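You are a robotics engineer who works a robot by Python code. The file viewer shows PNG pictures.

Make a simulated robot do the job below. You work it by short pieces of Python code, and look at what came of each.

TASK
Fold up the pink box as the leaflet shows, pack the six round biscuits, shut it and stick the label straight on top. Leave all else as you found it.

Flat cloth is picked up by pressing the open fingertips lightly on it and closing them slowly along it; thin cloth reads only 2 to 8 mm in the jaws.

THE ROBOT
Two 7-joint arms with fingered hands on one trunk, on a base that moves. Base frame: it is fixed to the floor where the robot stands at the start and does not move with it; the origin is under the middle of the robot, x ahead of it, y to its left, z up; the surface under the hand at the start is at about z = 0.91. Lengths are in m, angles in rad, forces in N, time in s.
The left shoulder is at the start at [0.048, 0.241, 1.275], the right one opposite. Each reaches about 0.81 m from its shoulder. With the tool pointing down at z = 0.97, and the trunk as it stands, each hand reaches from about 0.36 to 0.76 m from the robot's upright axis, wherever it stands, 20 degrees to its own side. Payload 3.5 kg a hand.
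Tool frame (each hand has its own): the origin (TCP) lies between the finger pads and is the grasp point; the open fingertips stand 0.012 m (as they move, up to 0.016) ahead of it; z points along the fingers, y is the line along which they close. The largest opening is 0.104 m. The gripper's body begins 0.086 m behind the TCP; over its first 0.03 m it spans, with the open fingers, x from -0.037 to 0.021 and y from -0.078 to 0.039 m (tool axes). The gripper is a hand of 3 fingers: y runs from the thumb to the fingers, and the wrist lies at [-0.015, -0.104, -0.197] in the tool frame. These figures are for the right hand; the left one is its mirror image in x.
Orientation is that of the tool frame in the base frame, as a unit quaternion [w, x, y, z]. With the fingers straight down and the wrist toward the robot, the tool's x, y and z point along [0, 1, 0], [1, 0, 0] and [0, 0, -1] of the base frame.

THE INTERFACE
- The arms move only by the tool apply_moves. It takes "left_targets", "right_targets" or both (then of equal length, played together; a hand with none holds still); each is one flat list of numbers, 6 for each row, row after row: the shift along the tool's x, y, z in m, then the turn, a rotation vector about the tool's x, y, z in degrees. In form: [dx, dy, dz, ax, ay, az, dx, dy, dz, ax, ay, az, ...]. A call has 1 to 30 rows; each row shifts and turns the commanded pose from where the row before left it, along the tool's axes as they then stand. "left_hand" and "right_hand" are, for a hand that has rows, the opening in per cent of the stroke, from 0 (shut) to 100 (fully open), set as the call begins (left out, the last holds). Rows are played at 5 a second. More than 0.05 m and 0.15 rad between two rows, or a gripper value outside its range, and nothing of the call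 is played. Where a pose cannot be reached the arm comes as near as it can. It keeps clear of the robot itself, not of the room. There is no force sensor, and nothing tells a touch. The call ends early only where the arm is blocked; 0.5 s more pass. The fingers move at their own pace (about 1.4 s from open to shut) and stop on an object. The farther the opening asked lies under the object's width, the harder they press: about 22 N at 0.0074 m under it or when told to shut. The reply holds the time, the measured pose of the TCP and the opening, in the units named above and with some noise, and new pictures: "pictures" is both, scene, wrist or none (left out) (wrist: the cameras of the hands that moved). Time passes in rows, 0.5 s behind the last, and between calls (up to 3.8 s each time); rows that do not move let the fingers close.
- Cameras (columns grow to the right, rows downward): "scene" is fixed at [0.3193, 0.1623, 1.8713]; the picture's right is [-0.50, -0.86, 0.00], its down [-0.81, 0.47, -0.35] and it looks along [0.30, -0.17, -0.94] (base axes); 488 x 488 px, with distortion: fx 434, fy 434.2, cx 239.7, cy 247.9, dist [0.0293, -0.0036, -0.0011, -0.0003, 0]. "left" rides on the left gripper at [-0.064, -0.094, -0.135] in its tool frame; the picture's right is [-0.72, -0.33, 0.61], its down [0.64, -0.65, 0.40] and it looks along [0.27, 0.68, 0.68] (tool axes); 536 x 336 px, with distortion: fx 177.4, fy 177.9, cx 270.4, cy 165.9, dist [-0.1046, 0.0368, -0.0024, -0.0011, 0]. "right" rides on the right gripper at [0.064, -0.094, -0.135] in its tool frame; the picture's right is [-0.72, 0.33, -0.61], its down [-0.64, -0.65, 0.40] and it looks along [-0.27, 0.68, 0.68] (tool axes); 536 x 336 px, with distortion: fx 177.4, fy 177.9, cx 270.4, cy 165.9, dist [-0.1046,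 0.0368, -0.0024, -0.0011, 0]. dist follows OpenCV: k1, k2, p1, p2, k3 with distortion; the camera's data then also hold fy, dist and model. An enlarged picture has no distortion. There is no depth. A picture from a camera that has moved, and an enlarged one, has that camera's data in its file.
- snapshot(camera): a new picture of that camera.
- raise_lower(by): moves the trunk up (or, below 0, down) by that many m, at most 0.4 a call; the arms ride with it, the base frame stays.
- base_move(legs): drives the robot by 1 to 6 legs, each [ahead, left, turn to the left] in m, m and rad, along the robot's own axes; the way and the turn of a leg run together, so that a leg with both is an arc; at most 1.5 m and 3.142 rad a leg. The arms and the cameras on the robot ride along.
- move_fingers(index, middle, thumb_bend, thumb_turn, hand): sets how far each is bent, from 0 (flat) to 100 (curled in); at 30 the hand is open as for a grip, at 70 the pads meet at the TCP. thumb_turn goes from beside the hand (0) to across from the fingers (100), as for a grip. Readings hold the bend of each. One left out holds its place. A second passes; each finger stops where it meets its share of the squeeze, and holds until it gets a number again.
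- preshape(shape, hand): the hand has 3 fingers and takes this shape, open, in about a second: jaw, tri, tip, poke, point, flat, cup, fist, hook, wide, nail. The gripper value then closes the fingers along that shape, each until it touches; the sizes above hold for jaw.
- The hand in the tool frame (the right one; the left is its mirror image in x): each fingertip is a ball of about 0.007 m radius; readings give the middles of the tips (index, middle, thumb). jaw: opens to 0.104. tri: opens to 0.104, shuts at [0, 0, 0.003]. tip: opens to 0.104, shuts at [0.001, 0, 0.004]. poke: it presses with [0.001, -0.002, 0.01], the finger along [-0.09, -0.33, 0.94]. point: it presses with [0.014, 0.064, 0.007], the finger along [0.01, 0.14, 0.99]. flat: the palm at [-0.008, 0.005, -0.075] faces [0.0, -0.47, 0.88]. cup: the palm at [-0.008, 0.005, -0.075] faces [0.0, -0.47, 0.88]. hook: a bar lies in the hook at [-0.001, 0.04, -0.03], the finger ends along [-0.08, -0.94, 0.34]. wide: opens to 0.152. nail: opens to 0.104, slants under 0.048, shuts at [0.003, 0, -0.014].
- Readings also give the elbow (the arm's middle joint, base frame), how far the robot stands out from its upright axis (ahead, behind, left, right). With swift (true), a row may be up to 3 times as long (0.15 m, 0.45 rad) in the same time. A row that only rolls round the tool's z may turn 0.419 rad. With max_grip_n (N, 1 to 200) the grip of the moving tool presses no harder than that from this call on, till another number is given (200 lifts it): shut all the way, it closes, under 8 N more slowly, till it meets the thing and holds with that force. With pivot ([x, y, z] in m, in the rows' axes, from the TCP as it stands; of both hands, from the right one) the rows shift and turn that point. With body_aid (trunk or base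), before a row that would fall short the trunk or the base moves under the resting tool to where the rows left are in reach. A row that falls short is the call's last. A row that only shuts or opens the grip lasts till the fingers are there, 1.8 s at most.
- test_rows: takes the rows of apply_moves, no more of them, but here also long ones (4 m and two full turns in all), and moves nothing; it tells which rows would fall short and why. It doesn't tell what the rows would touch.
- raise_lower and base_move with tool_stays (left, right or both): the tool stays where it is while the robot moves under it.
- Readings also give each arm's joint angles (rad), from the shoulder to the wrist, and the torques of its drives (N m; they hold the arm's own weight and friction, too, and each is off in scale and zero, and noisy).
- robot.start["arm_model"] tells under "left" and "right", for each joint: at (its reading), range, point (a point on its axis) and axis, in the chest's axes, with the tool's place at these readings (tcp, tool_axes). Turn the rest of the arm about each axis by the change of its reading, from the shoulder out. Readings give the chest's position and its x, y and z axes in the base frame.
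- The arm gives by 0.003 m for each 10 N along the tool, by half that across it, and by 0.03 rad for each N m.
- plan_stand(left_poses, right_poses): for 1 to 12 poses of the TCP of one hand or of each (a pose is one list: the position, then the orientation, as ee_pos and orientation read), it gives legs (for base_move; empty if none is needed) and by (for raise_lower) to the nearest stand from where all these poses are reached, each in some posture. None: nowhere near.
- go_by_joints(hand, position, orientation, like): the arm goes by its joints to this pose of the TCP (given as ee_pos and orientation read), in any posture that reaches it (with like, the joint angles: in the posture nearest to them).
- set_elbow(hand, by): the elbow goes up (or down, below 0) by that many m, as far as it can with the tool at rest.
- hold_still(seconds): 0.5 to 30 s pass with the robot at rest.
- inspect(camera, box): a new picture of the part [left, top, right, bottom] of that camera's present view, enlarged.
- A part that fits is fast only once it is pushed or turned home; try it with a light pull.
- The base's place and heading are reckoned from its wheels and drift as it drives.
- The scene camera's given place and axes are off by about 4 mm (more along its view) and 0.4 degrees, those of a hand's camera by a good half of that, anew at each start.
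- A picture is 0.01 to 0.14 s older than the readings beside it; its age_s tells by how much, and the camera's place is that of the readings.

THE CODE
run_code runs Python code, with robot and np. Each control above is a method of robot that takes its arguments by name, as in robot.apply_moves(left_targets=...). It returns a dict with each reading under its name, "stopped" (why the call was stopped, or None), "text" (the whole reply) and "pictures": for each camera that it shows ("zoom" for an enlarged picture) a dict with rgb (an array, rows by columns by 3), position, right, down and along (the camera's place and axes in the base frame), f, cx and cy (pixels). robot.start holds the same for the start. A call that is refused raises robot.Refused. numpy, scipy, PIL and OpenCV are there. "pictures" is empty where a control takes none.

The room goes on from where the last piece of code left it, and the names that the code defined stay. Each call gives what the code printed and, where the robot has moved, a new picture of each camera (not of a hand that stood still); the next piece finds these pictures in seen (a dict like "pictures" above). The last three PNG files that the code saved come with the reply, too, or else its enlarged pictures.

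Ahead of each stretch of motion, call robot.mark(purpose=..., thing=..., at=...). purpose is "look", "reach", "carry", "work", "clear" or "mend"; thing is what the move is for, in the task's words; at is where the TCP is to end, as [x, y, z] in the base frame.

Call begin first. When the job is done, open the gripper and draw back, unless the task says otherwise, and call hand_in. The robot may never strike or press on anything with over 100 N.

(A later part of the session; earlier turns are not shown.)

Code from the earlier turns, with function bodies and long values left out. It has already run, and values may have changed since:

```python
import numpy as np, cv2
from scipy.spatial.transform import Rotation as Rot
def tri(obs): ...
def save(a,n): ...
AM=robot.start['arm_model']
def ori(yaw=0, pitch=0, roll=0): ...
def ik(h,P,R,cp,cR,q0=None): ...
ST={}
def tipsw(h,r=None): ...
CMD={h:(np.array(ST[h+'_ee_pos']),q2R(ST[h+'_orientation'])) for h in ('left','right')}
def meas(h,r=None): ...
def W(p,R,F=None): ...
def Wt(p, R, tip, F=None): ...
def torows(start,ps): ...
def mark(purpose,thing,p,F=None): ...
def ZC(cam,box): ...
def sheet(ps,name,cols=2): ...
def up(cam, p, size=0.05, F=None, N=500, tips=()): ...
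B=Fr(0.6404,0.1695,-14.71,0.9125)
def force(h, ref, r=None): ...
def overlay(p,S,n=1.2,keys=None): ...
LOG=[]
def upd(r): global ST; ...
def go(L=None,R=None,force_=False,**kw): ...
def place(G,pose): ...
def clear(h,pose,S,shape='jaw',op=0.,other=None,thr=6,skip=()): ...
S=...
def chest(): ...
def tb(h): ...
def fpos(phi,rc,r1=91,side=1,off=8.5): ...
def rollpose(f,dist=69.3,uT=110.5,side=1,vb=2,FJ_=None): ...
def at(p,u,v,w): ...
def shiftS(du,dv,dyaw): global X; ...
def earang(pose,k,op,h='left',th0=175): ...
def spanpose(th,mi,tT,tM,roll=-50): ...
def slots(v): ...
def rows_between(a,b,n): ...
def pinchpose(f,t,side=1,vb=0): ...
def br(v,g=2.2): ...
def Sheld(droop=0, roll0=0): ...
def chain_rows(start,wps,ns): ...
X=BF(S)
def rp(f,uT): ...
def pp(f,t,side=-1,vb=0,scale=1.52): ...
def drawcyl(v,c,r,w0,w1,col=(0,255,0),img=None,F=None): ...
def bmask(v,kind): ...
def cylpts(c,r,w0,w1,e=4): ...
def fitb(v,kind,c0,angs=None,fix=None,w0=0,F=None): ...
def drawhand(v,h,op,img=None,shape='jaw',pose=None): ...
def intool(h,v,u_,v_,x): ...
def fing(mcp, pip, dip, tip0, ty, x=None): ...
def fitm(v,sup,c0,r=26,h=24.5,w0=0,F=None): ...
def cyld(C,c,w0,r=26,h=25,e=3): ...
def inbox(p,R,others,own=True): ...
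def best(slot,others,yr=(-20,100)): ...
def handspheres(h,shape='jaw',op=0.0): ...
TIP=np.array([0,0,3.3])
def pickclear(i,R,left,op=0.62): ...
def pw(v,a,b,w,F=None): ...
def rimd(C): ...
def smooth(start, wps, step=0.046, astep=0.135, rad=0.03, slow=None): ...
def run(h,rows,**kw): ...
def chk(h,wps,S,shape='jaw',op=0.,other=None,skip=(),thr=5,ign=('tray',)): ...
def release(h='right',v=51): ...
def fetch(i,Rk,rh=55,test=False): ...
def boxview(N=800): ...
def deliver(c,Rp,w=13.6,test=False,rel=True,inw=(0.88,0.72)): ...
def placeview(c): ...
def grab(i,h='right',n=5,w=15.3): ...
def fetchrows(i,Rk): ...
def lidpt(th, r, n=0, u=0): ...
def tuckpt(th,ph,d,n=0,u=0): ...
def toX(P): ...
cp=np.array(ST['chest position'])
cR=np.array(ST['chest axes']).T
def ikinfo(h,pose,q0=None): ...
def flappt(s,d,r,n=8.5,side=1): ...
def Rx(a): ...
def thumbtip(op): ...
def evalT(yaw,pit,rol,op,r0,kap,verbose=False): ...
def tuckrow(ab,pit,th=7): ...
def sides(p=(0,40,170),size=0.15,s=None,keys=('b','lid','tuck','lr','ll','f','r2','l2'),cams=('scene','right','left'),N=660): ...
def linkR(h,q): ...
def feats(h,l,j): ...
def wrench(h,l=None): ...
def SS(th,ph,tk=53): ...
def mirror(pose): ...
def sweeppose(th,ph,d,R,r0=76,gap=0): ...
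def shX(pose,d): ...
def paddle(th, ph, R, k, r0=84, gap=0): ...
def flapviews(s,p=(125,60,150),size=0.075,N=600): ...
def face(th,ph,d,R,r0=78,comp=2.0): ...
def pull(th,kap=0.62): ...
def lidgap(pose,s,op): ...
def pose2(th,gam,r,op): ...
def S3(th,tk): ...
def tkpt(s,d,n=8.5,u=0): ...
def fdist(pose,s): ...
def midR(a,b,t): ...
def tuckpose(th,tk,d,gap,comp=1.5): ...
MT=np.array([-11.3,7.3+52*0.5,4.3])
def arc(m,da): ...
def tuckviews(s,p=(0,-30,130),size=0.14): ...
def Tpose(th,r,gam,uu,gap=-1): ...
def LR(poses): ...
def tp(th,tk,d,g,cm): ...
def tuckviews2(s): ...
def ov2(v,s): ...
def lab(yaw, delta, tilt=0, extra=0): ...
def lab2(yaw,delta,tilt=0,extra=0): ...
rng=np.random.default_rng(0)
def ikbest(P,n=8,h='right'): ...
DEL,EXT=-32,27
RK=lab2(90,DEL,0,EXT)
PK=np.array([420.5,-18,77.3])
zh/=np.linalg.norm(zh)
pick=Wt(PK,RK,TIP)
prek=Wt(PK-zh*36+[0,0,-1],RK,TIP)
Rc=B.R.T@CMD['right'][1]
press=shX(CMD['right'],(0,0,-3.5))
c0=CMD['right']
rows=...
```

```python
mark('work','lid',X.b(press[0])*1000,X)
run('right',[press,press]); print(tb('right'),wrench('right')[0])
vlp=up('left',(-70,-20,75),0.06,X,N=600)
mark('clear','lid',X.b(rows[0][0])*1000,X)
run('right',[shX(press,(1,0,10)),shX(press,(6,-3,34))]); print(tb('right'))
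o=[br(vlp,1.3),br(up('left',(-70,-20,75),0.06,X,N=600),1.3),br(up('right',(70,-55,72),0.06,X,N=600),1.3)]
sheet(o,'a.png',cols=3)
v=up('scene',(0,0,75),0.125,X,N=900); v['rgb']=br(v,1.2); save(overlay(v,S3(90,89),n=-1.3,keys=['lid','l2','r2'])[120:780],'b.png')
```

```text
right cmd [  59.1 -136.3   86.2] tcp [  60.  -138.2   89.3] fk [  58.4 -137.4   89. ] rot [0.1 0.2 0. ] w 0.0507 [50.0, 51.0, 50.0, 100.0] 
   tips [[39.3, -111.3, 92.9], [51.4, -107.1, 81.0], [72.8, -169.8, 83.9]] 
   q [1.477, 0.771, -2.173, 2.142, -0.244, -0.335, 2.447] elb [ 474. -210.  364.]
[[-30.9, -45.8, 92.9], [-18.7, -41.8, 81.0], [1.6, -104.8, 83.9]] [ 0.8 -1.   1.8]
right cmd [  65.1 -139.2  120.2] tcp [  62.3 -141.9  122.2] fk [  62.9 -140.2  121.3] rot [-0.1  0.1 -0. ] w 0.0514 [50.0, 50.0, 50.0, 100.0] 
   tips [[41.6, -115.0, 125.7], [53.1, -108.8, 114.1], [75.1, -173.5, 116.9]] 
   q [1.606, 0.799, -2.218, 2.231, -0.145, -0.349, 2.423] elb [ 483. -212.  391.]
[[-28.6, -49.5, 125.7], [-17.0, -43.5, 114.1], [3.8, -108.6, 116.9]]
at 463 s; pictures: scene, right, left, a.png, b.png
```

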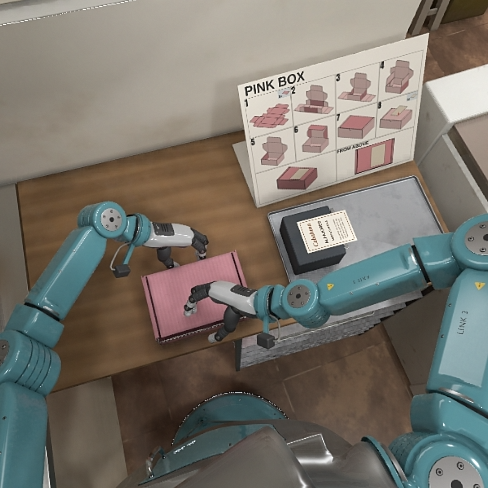

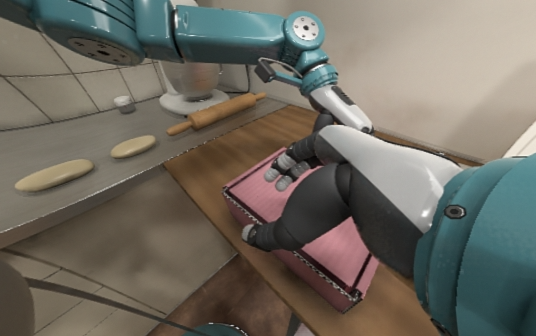

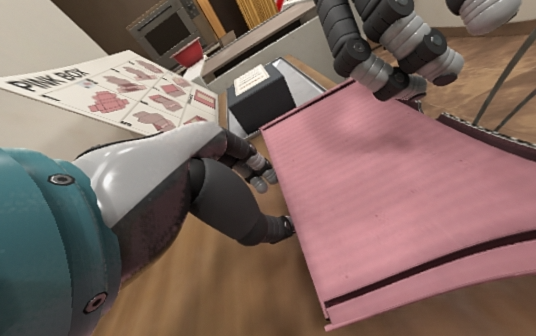

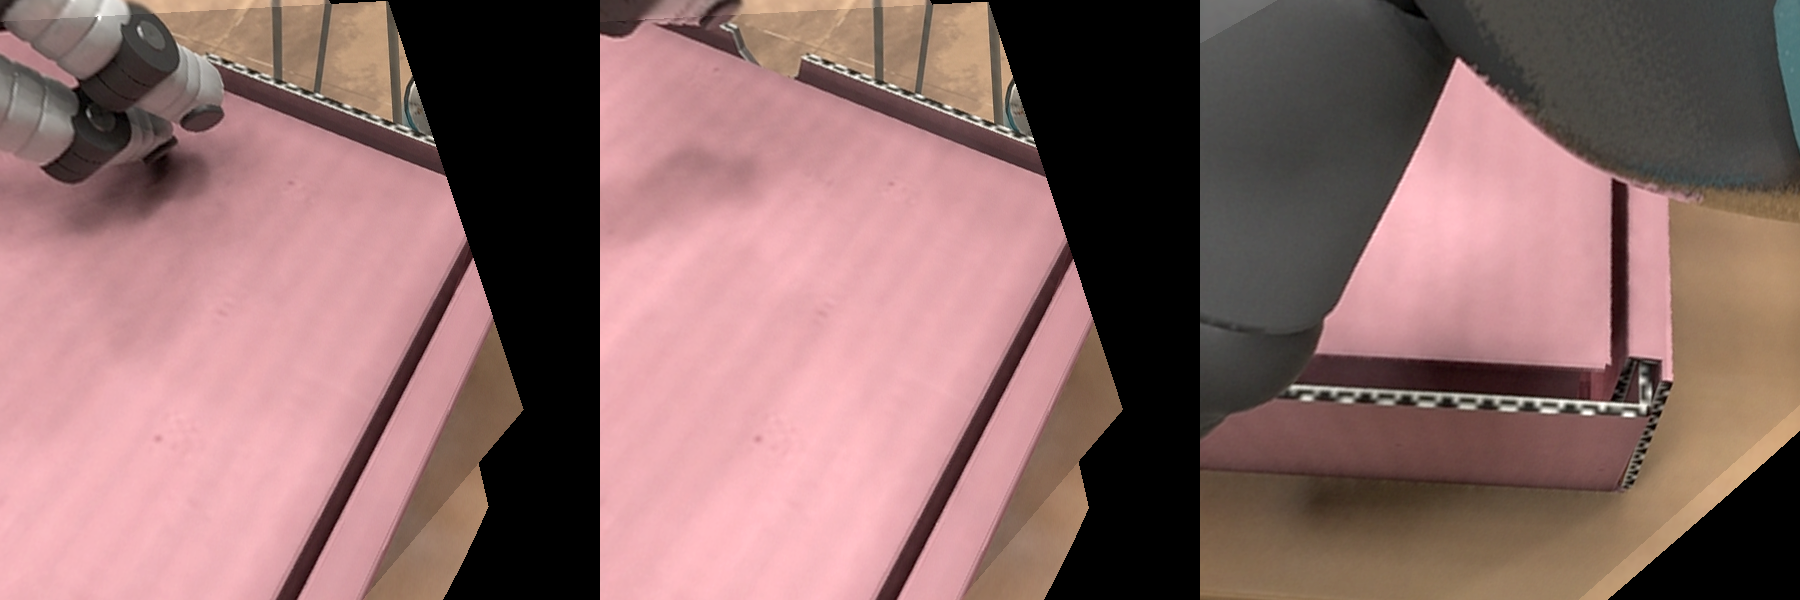

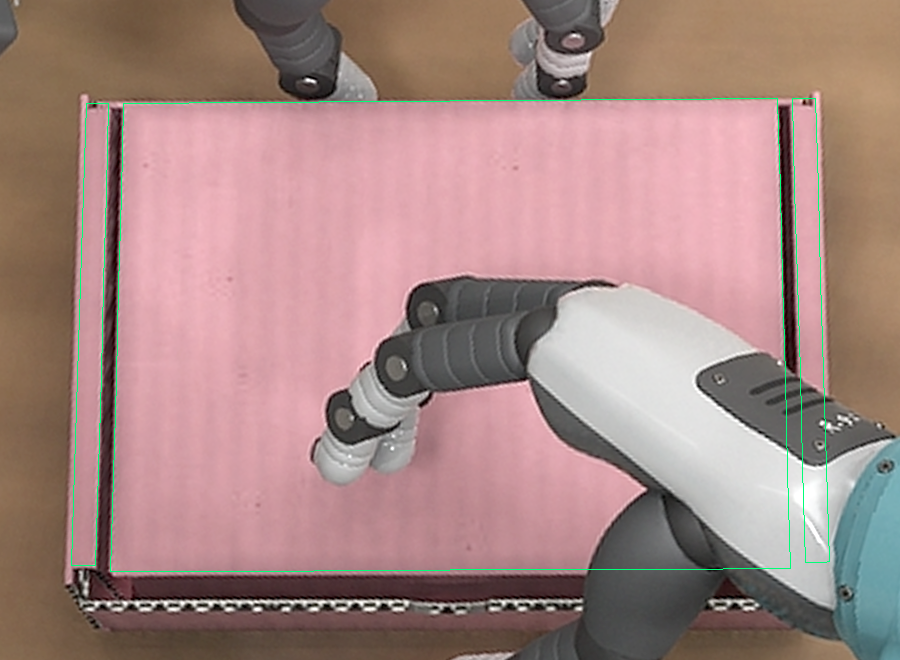

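```python
S.update(lid=89)
rows=smooth(CMD['right'],[W((190,-150,145),midR(Rc,RK,0.2)),W((330,-140,150),midR(Rc,RK,0.5)),W((455,-95,112),midR(Rc,RK,0.92)),Wt(PK-zh*62+[0,0,3],RK,TIP),prek],rad=0.03,slow=(0.004,0.016))
print(len(rows))
if not chk('right',rows,S,'jaw',0.35,thr=6,ign=()):
    mark('reach','label',PK); run('right',rows,rh=22); print(np.round(B.b(tipsw('right'))*1000,1).tolist())
    o=[br(up('right',(428,-20,75),0.06,N=800),1.3),up('scene',(425,-20,77),0.06,N=800)['rgb']]; sheet(o,'a.png')
```

```text
13
right cmd [453.5 -38.6  77.8] tcp [453.6 -39.7  80.3] fk [453.5 -39.   78.9] rot [-0.  -0.1  0. ] w 0.0225 [61.0, 61.0, 62.0, 100.0] 
   tips [[439.6, -38.8, 95.1], [448.5, -23.4, 95.3], [458.5, -42.6, 62.5]] 
   q [0.742, 0.888, -1.452, 0.415, 0.445, 1.758, 0.871] elb [ 500. -299.  247.]
[[439.6, -38.8, 95.1], [448.5, -23.4, 95.3], [458.5, -42.6, 62.5]]
at 467 s; pictures: scene, right, a.png
```

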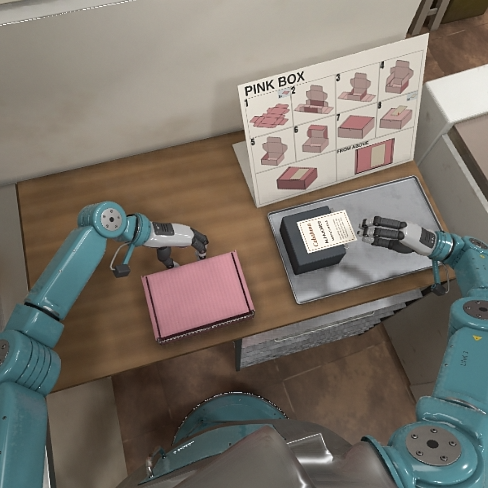

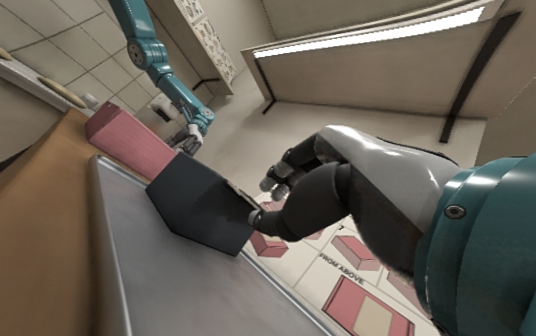

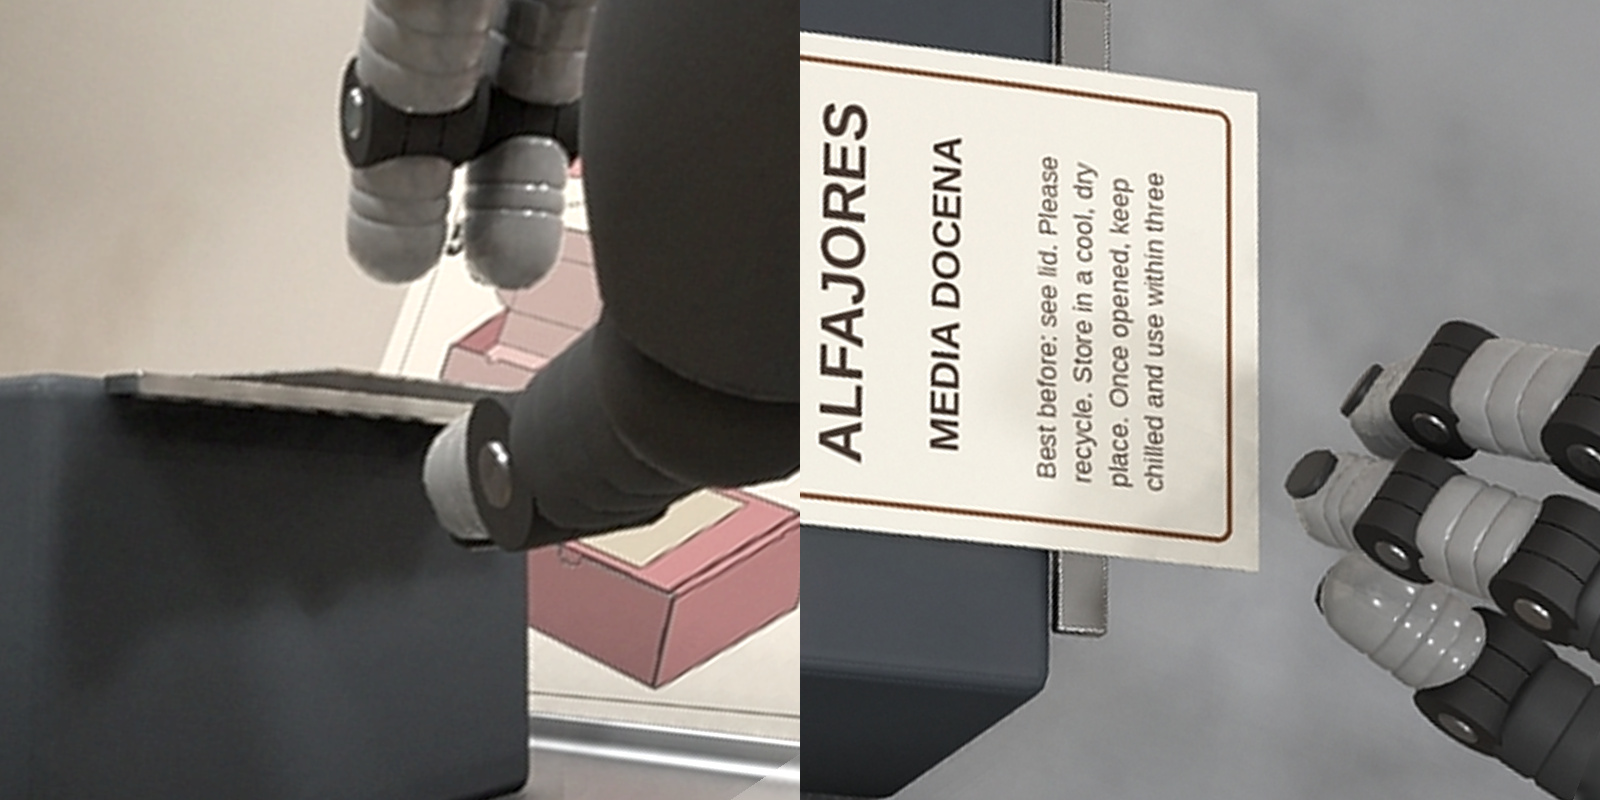

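```python
lid0=up('scene',(0,0,75),0.125,X,N=1000); lid0L=up('left',(0,20,75),0.11,X,N=900)
pick=Wt(PK+[0,0.5,-1.8],RK,TIP)
run('right',smooth(CMD['right'],[pick],step=0.013)); print(np.round(B.b(tipsw('right'))*1000,1).tolist())
r=upd(robot.apply_moves(right_targets=[0]*6,right_hand=0.0,max_grip_n=10)); print(r['right_grip_width'],r['right_fingertips'],r['right_bend'],np.round(B.b(tipsw('right'))*1000,1).tolist())
o=[br(up('right',(415,-20,75),0.06,N=800),1.3),up('scene',(385,-10,77),0.085,N=800)['rgb']]; sheet(o,'a.png')
```

```text
right cmd [423.  -19.1  77. ] tcp [422.8 -20.7  80.8] fk [422.3 -20.   78.7] rot [-0.  -0.1  0. ] w 0.0225 [61.0, 61.0, 62.0, 100.0] 
   tips [[408.9, -19.8, 95.6], [417.8, -4.4, 95.8], [427.8, -23.6, 63.0]] 
   q [0.757, 0.929, -1.445, 0.62, 0.431, 1.597, 0.82] elb [ 507. -305.  259.]
[[408.9, -19.8, 95.6], [417.8, -4.4, 95.8], [427.8, -23.6, 63.0]]
0.0 [[0.0058, 0.0052, 0.0046], [-0.0109, 0.0064, 0.0041], [0.0001, -0.009, 0.0023]] [69.0, 70.0, 69.0, 100.0] [[413.5, -21.7, 82.9], [422.2, -7.5, 84.3], [423.7, -21.3, 71.3]]
at 469 s; pictures: scene, right, a.png
```

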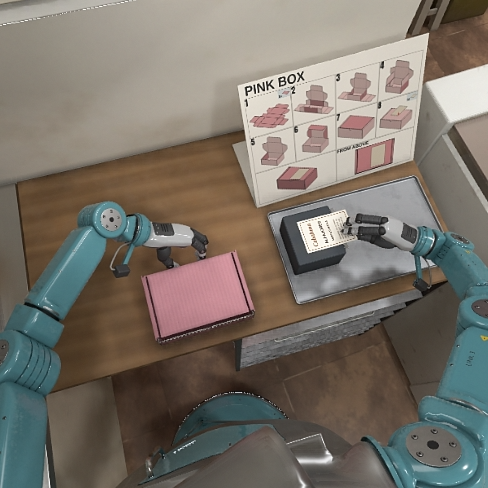

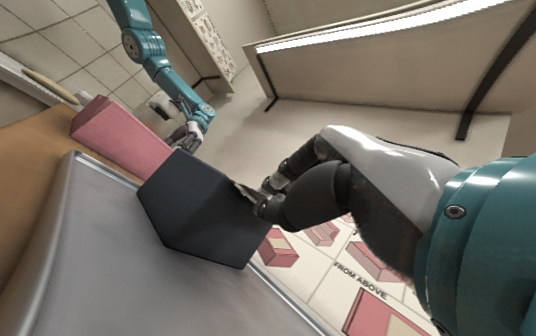

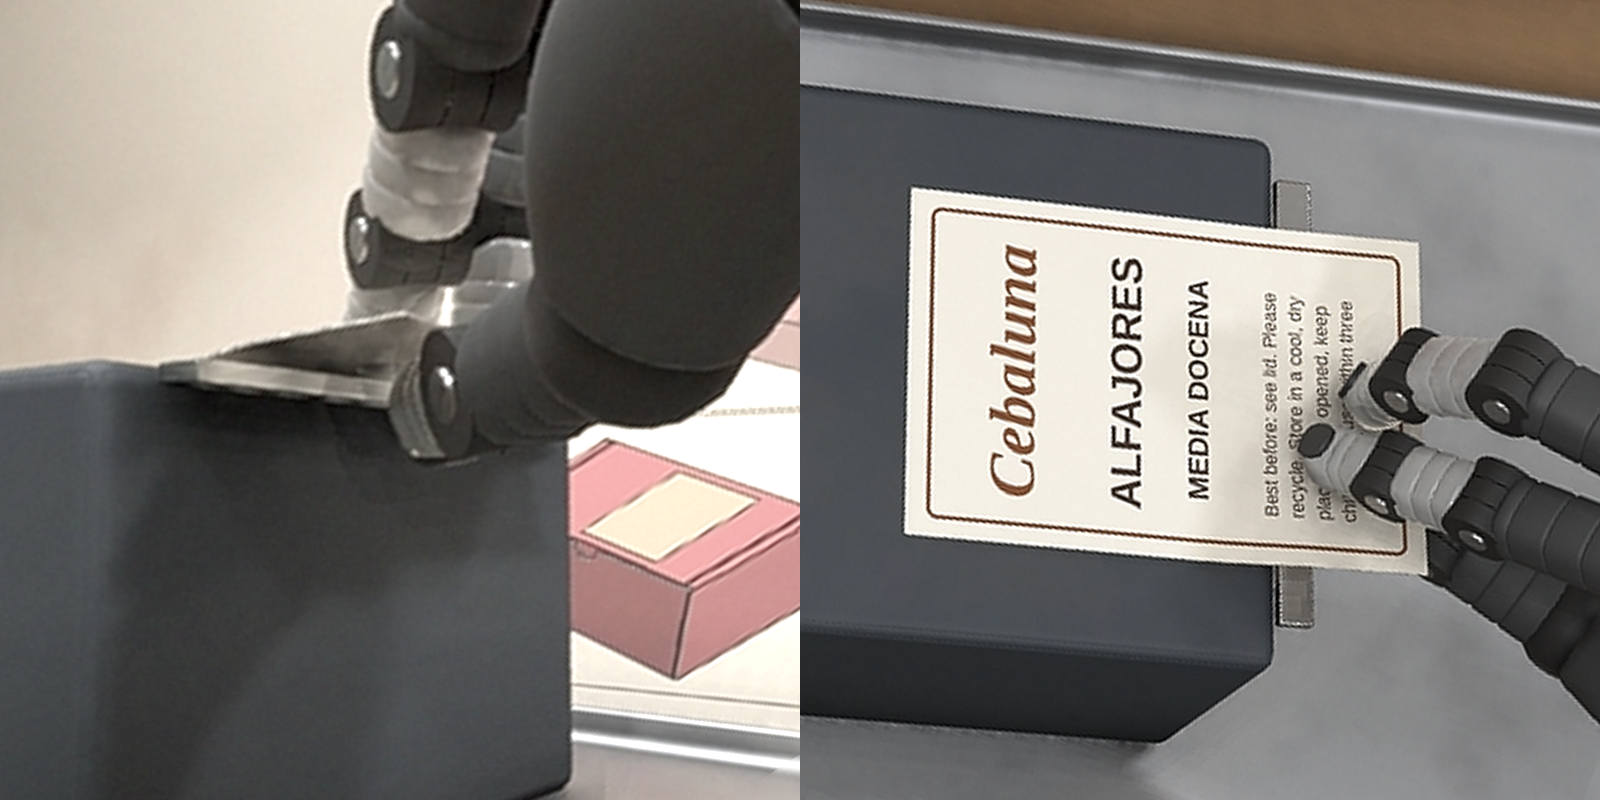

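```python
mark('carry','label',(20,-45,93),X); P0=CMD['right']
def peel(L,al=38): return (P0[0]+B.dw(np.array([-L*(1-np.cos(np.radians(al))),0,L*np.sin(np.radians(al))])/1000),P0[1])
REF=dict(LOG[-1]); run('right',[peel(L) for L in (10,22,36,52)]); print(ST['right_grip_width'],ST['right_fingertips'],force('right',REF))
o=[br(up('right',(390,-20,90),0.06,N=800),1.3),up('scene',(385,-10,85),0.085,N=800)['rgb']]; sheet(o,'a.png'); save(br(up('left',(385,-10,90),0.08,N=600),1.3),'b.png')
```

```text
right cmd [412.  -19.1 109. ] tcp [412.3 -19.2 110.9] fk [411.3 -18.8 111.4] rot [-0.  -0.1  0. ] w 0.0 [71.0, 71.0, 69.0, 100.0] 
   tips [[404.8, -21.8, 112.1], [413.9, -8.0, 113.7], [413.3, -18.9, 105.4]] 
   q [0.78, 1.08, -1.428, 0.92, 0.428, 1.438, 0.801] elb [ 536. -324.  292.]
0.0 [[0.0061, 0.0034, 0.0039], [-0.0104, 0.0046, 0.0028], [-0.0008, -0.0052, 0.0019]] [-0.9  0.4 -2.5]
at 470 s; pictures: scene, right, a.png, b.png
```

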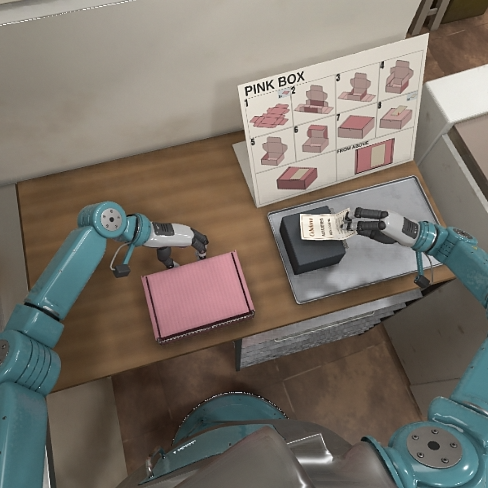

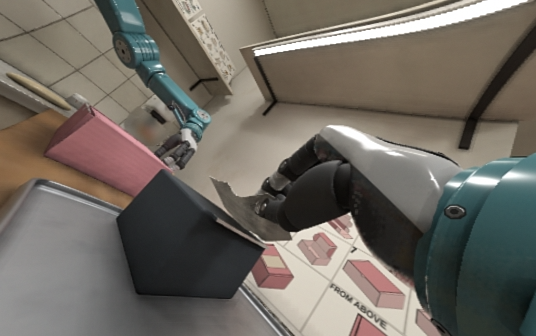

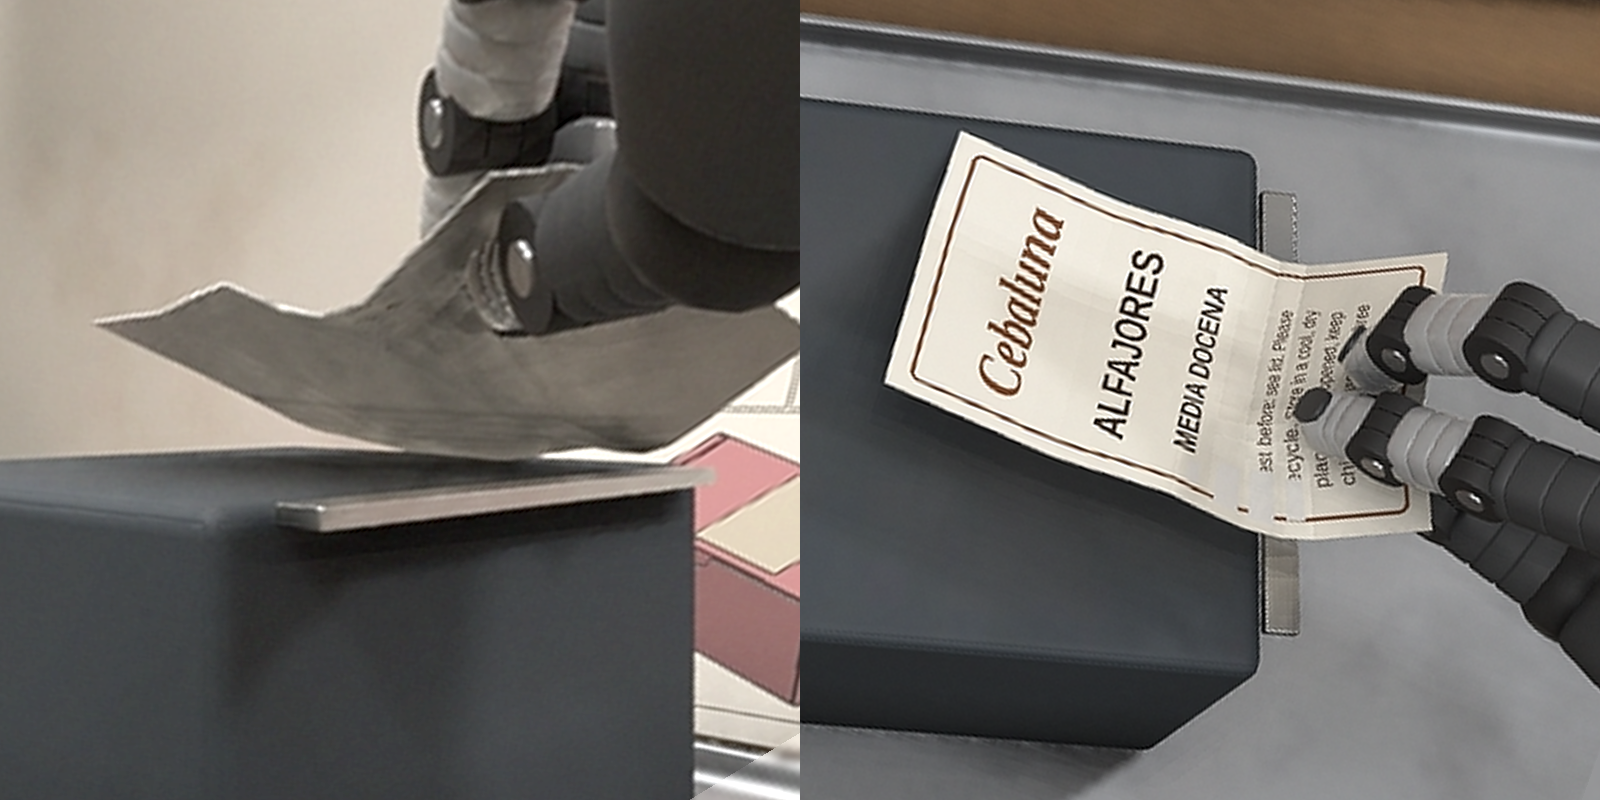

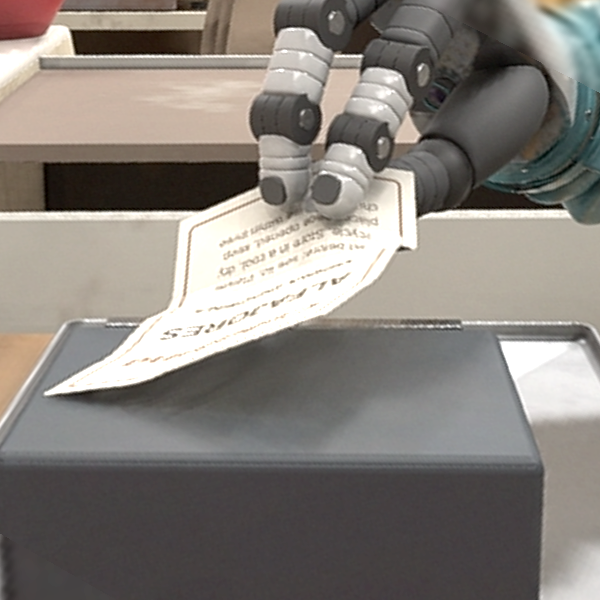

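```python
LH=place(handspheres('left','jaw',0.38),CMD['left'])
RH=lab2(0,DEL,28,0)
rows=smooth(CMD['right'],[Wt((408,-25,160),lab2(85,DEL,10,18),TIP),Wt((300,-85,190),lab2(52,DEL,24,4),TIP),Wt((185,-118,180),lab2(22,DEL,28,0),TIP),Wt((20,-52,165),RH,TIP,X)],rad=0.03,step=0.036,astep=0.12,slow=(0.005,0.018))
print(len(rows)); chk('right',rows,S,'jaw',0.0,thr=10,other=LH)
q=ST['right_joint angles']
for a in rows[::3]+[rows[-1]]: q,s_=ikinfo('right',a,q); print(s_)
go(R=rows+[Wt((20,-45,95),lab2(0,DEL,14,14),TIP,X)],test=True,step=0.05,astep=0.15);
```

```text
14
e0 m0.72 q[0.7, 1.2, -1.2, 1.2, 0.4, 1.3, 0.7] elb[555.0, -357.0, 311.0]
e0 m0.63 q[0.4, 1.5, -1.2, 1.9, 1.0, 0.9, -0.0] elb[580.0, -411.0, 368.0]
e0 m0.18 q[0.2, 1.4, -1.2, 2.3, 1.6, 1.0, -1.1] elb[571.0, -415.0, 328.0]
e0 m0.14 q[-0.1, 0.7, -1.0, 2.4, 1.6, 1.2, -1.9] elb[462.0, -450.0, 170.0]
e0 m0.46 q[-0.1, 0.1, -1.1, 2.0, 1.3, 1.3, -2.1] elb[274.0, -474.0, 112.0]
e0 m0.34 q[-0.1, -0.1, -1.1, 1.8, 1.2, 1.4, -2.0] elb[236.0, -469.0, 115.0]
16 rows: right hand would fall short: row 11, 12, 13, 14 (row 11: the arm would meet the robot's body; short by 0.018 m and 0.07 rad; another posture of the arm reaches the last pose; with body_aid the robot looks for a place from which the rows are in reach)
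right fingertips at the last pose, as now bent (base frame): [[0.517, 0.113, 1.011], [0.505, 0.102, 1.014], [0.507, 0.112, 1.005]]
at 470 s; pictures: scene
```

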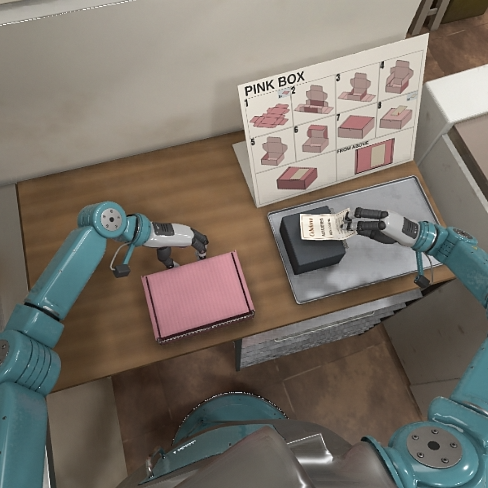

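```python
def trial(wps,pre=None):
    rows=smooth(CMD['right'],wps,rad=0.03,step=0.036,astep=0.12,slow=(0.005,0.018))
    t=robot.test_rows(right_targets=torows(CMD['right'],rows)); return rows,t['text'].split('\n')[0][:170]
for v_,w_,tl,ex_ in [(-45,140,25,0),(-35,135,25,0),(-45,125,18,0),(-40,130,15,10),(-40,140,30,15),(-30,150,45,0),(-45,110,15,5),(-45,95,12,14)]:
    wps=[Wt((408,-25,160),lab2(85,DEL,10,18),TIP),Wt((300,-60,170),lab2(55,DEL,tl,ex_),TIP),Wt((175,-80,w_+8),lab2(25,DEL,tl,ex_),TIP),Wt((20,v_,w_),lab2(0,DEL,tl,ex_),TIP,X)]
    print(v_,w_,tl,ex_,trial(wps)[1])
print(ST['stands out'])
```

```text
-45 140 25 0 right hand would fall short: row 13, 14 (row 13: the arm would meet the robot's body; short by 0.018 m and 0.087 rad; another posture of the arm reaches the last pose; wi
-35 135 25 0 every row is in reach
-45 125 18 0 every row is in reach
-40 130 15 10 every row is in reach
-40 140 30 15 right hand would fall short: row 12, 13, 14, 15 (row 12: the arm would meet the robot's body; short by 0.016 m and 0.07 rad; the last pose is in reach with the trunk move
-30 150 45 0 right hand would fall short: row 12, 13, 14, 15 (row 12: the arm would meet the robot's body; short by 0.012 m and 0.052 rad; the last pose is in reach with the trunk mov
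-45 110 15 5 every row is in reach
-45 95 12 14 every row is in reach
[0.593, 0.24, 0.331, 0.623]
at 470 s; pictures: scene
```

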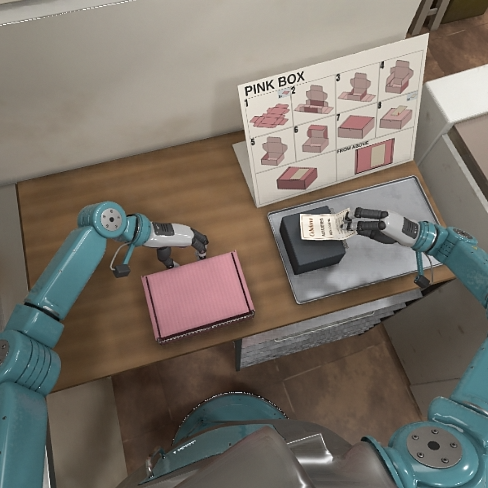

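```python
rows,t=trial([Wt((406,-26,158),lab2(85,DEL,8,18),TIP),Wt((310,-62,168),lab2(55,DEL,14,5),TIP),Wt((215,-85,160),lab2(30,DEL,15,0),TIP)]); print(len(rows),t)
if not chk('right',rows,S,'jaw',0.0,thr=8,other=LH):
    mark('carry','label',(20,-45,93),X); run('right',rows); print(ST['right_fingertips'])
    pc=np.array([195,-45,145.])
    LV=[up('scene',pc,0.085,N=800),up('left',pc,0.085,N=800),up('right',pc,0.085,N=800)]
    sheet([LV[0]['rgb'],br(LV[1],1.1)],'a.png'); save(br(LV[2],1.2),'b.png')
```

```text
10 every row is in reach
right cmd [214.8 -88.2 160.7] tcp [215.7 -89.1 162.8] fk [214.2 -88.4 161.4] rot [-0.3  0.1 -0.1] w 0.0 [71.0, 71.0, 69.0, 100.0] 
   tips [[209.4, -84.4, 164.4], [225.8, -85.8, 168.2], [217.9, -89.5, 157.7]] 
   q [0.279, 0.838, -1.356, 2.112, 1.489, 1.401, -1.386] elb [ 487. -386.  198.]
[[0.0061, 0.0034, 0.0039], [-0.0107, 0.0047, 0.0025], [-0.0015, -0.0053, 0.0009]]
at 473 s; pictures: scene, right, a.png, b.png
```

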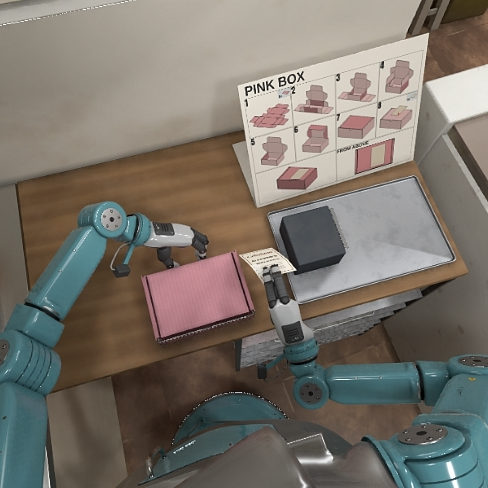

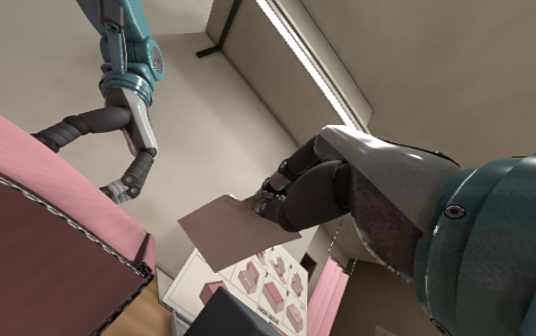

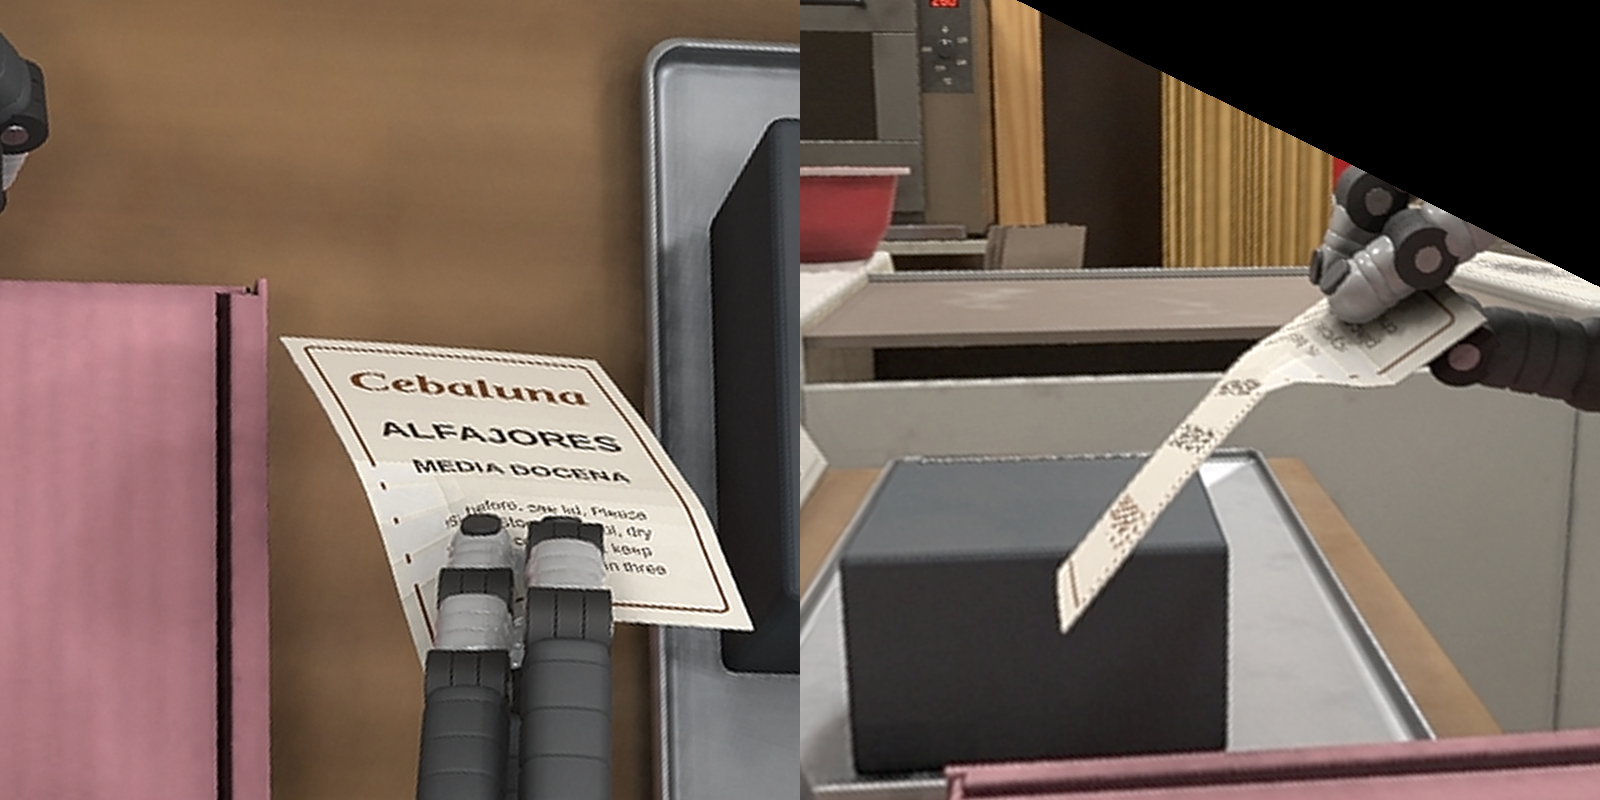

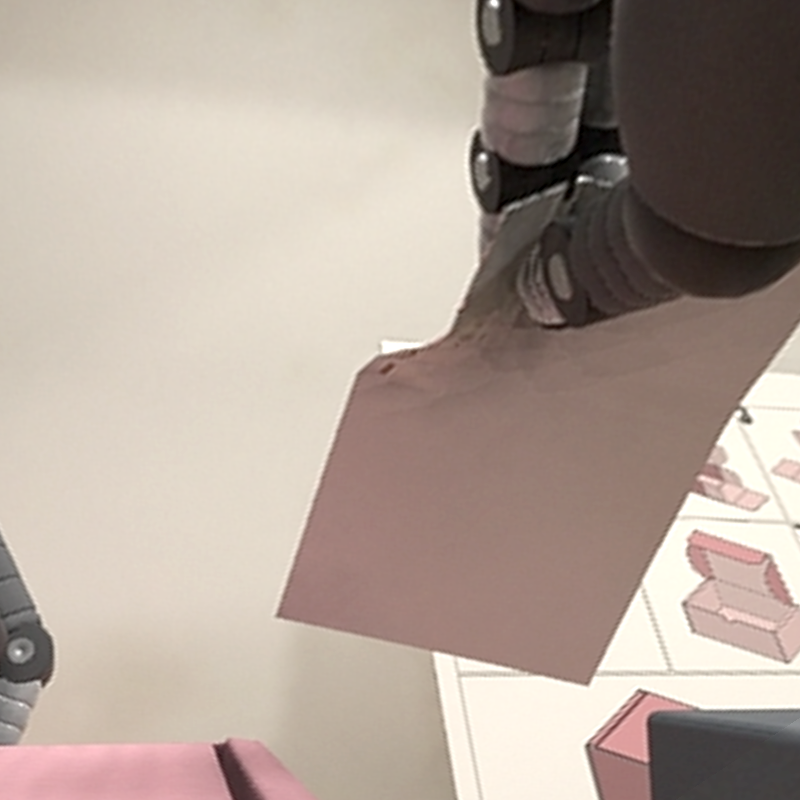

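```python
LV=[up(c,(205,-50,130),0.085,N=800) for c in ('scene','left','right')]
save(br(LV[0],1.2),'a0.png'); save(br(LV[1],1.3),'a1.png'); save(br(LV[2],1.3),'a2.png')
for v in LV: print(np.round(B.b(v['position'])*1000))
print(TIP,MT)
```

```text
[  93. -308.  961.]
[-37. -21. 194.]
[ 154. -240.   93.]
[0.  0.  3.3] [-11.3  33.3   4.3]
at 473 s; pictures: a0.png, a1.png, a2.png
```

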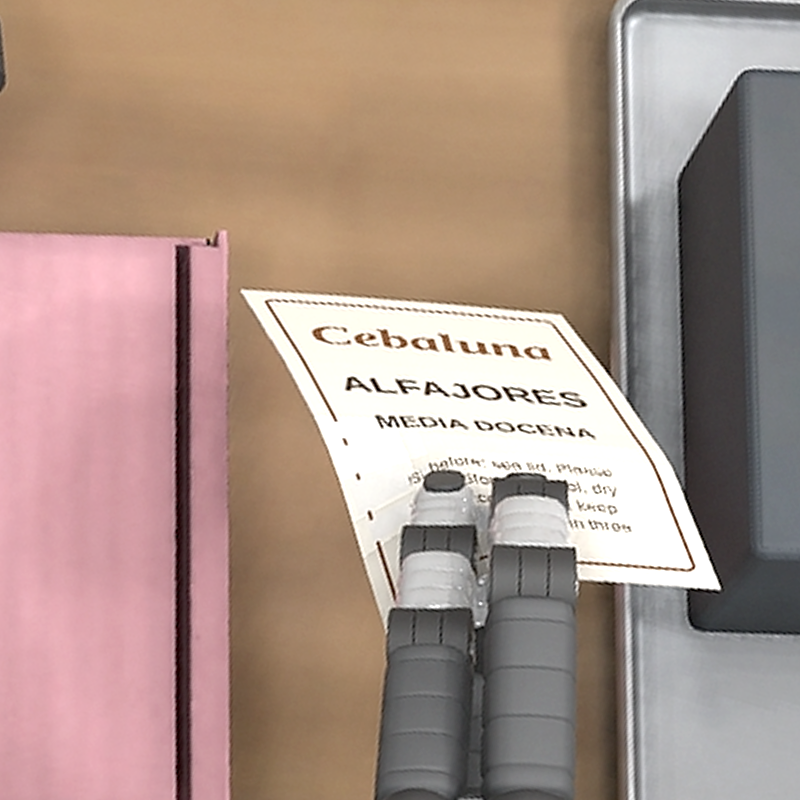

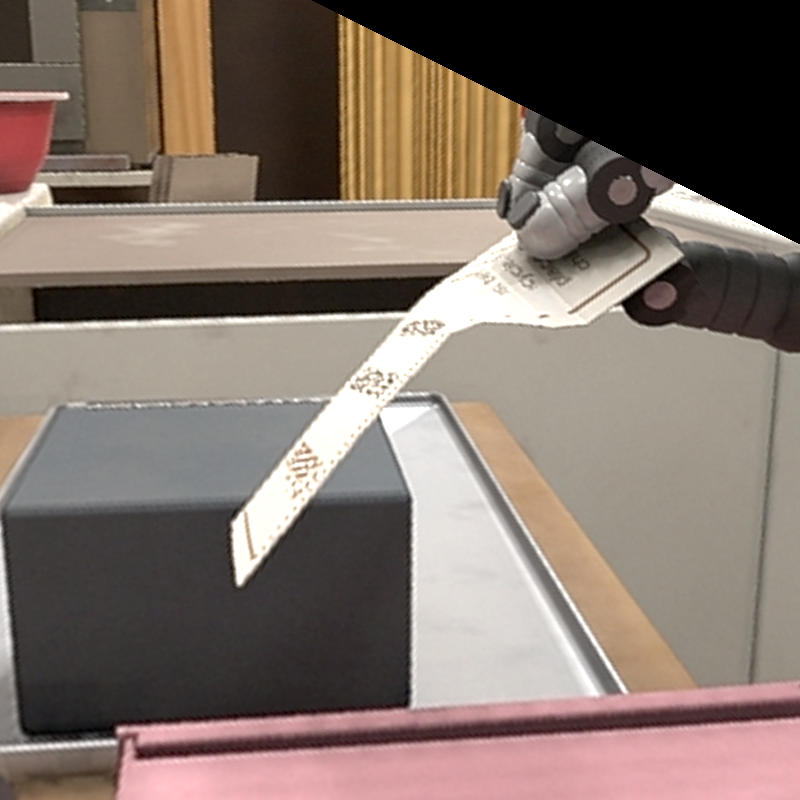

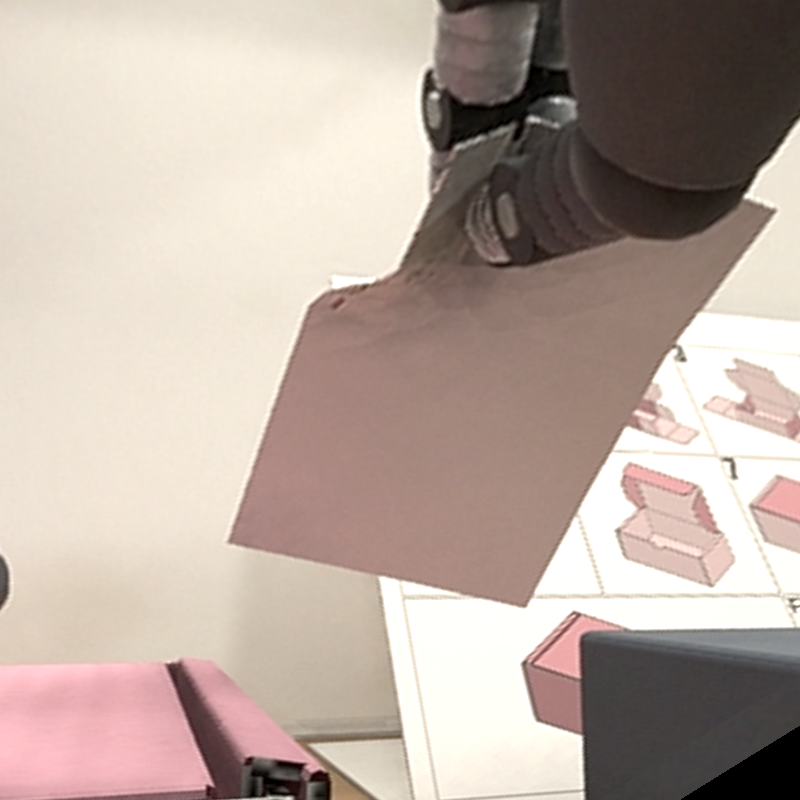

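```python
a,b,c=LV
C={}
C['FL']=tri([(a,241,290),(b,240,586),(c,228,542)])
C['FR']=tri([(a,560,313),(b,231,520),(c,527,605)])
C['NR']=tri([(a,721,590),(c,777,210)])
C['NL']=tri([(b,684,255),(c,515,124)])
for k,(P,r) in C.items(): print(k,np.round(B.b(P)*1000,1),np.round(X.b(P)*1000,1),r)
print(np.linalg.norm(C['FL'][0]-C['FR'][0]),np.linalg.norm(C['NL'][0]-C['NR'][0]),np.linalg.norm(C['FR'][0]-C['NR'][0]),np.linalg.norm(C['FL'][0]-C['NL'][0]))
print(np.round(B.b(tipsw('right'))*1000,1))
print(np.round(B.R.T@meas('right')[1],3))
```

```text
FL [173.3 -16.4 101.8] [104.7  46.8 101.8] [0.0009, 0.0014, 0.001]
FR [247.9 -13.3  87. ] [179.4  48.5  87. ] [0.0013, 0.0019, 0.001]
NR [266.4 -97.  160.9] [196.4 -35.5 160.9] [0.0007, 0.0007]
NL [ 206.8 -112.1  161. ] [136.6 -49.5 161. ] [0.0016, 0.0016]
0.07614277855579751 0.061467762531226176 0.11311738900402048 0.11746983396180151
[[209.4 -84.4 164.4]
 [225.8 -85.8 168.2]
 [217.9 -89.5 157.7]]
[[-0.99  -0.128  0.051]
 [ 0.02   0.23   0.973]
 [-0.136  0.965 -0.225]]
at 473 s; pictures: none, as the robot has not moved
```

```python
def Ry(a): return Rot.from_euler('y',a,degrees=True).as_matrix()
def Rz(a): return Rot.from_euler('z',a,degrees=True).as_matrix()
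p0,R0=CMD['right']; RX0=X.R.T@R0; pin0=X.b(p0+R0@TIP/1000)*1000
FL,FR=[X.b(C[k][0])*1000 for k in('FL','FR')]
print(pin0)
D=Rz(-1.3)@Ry(-12)
fl,fr=D@(FL-pin0),D@(FR-pin0); print(fl,fr)
pin1=np.array([20,54,92])-(fl+fr)/2; print(pin1)
RH1=D@RX0
hv=Wt(pin1,RH1,TIP,X)
rows,t=trial([hv]); print(len(rows),t)
chk('right',rows,S,'jaw',0.,thr=10)
```

```text
[145.2288 -22.538  160.    ]
[-25.9161  69.9333 -65.3815] [ 50.2187  69.9576 -64.2834]
[  7.8487 -15.9455 156.8324]
5 every row is in reach
at 473 s; pictures: scene
```

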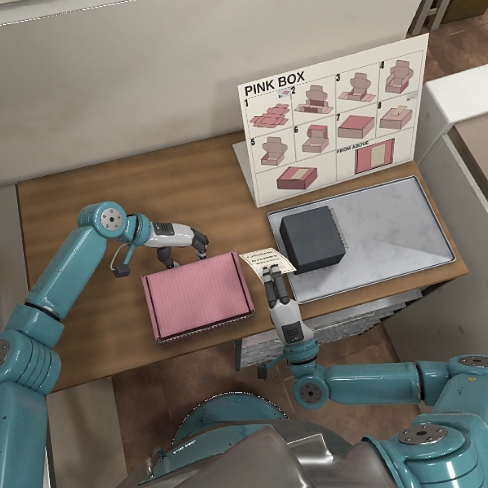

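```python
z1=ZC('scene',[335,125,420,185]); z2=ZC('scene',[255,150,335,205]); z3=ZC('scene',[370,85,425,140])
save(z1['rgb'],'a0.png'); save(z2['rgb'],'a1.png'); save(z3['rgb'],'a2.png')
```

```text
at 473 s; pictures: a0.png, a1.png, a2.png
```

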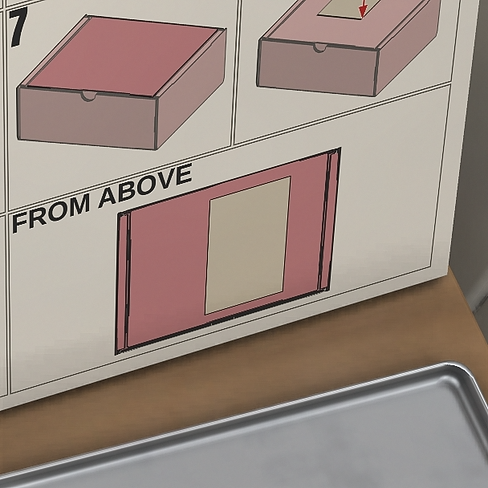

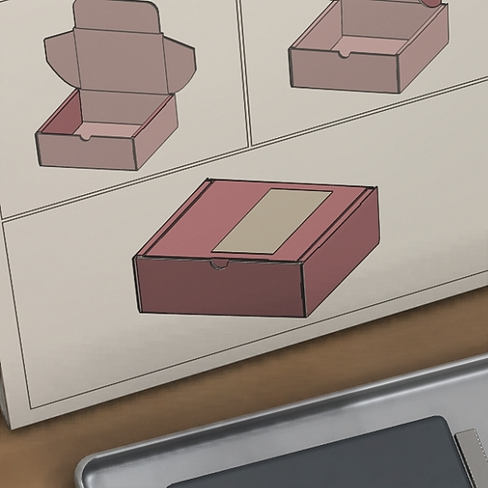

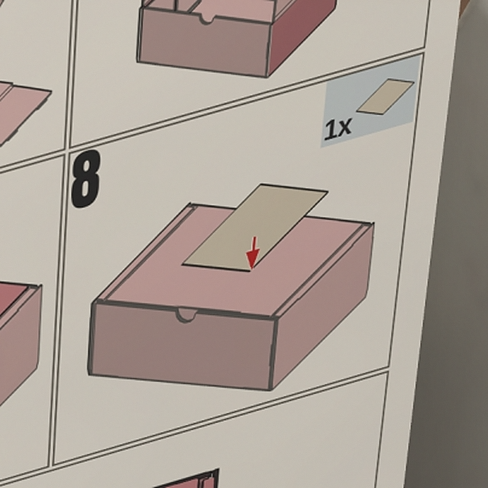

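```python
mark('carry','label',pin1,X)
rows=smooth(CMD['right'],[hv],step=0.026,astep=0.1,slow=(0.005,0.012)); print(len(rows))
run('right',rows)
def lv(p=(20,30,100),s=0.085,N=800):
    V=[up(c,p,s,X,N=N) for c in ('scene','left','right')]
    save(br(V[0],1.2),'a0.png'); save(br(V[1],1.2),'a1.png'); save(br(V[2],1.3),'a2.png'); return V
LV=lv()
```

```text
6
right cmd [ 77.1 -84.  157.5] tcp [ 75.1 -84.6 159.9] fk [ 74.9 -85.5 159.2] rot [ 0.  -0.4  0.2] w 0.0 [71.0, 71.0, 71.0, 100.0] 
   tips [[68.5, -79.9, 159.2], [84.5, -80.9, 167.9], [76.0, -84.3, 153.7]] 
   q [0.309, 0.403, -1.395, 1.927, 1.473, 1.304, -1.84] elb [ 375. -360.  139.]
at 475 s; pictures: scene, right, a0.png, a1.png, a2.png
```

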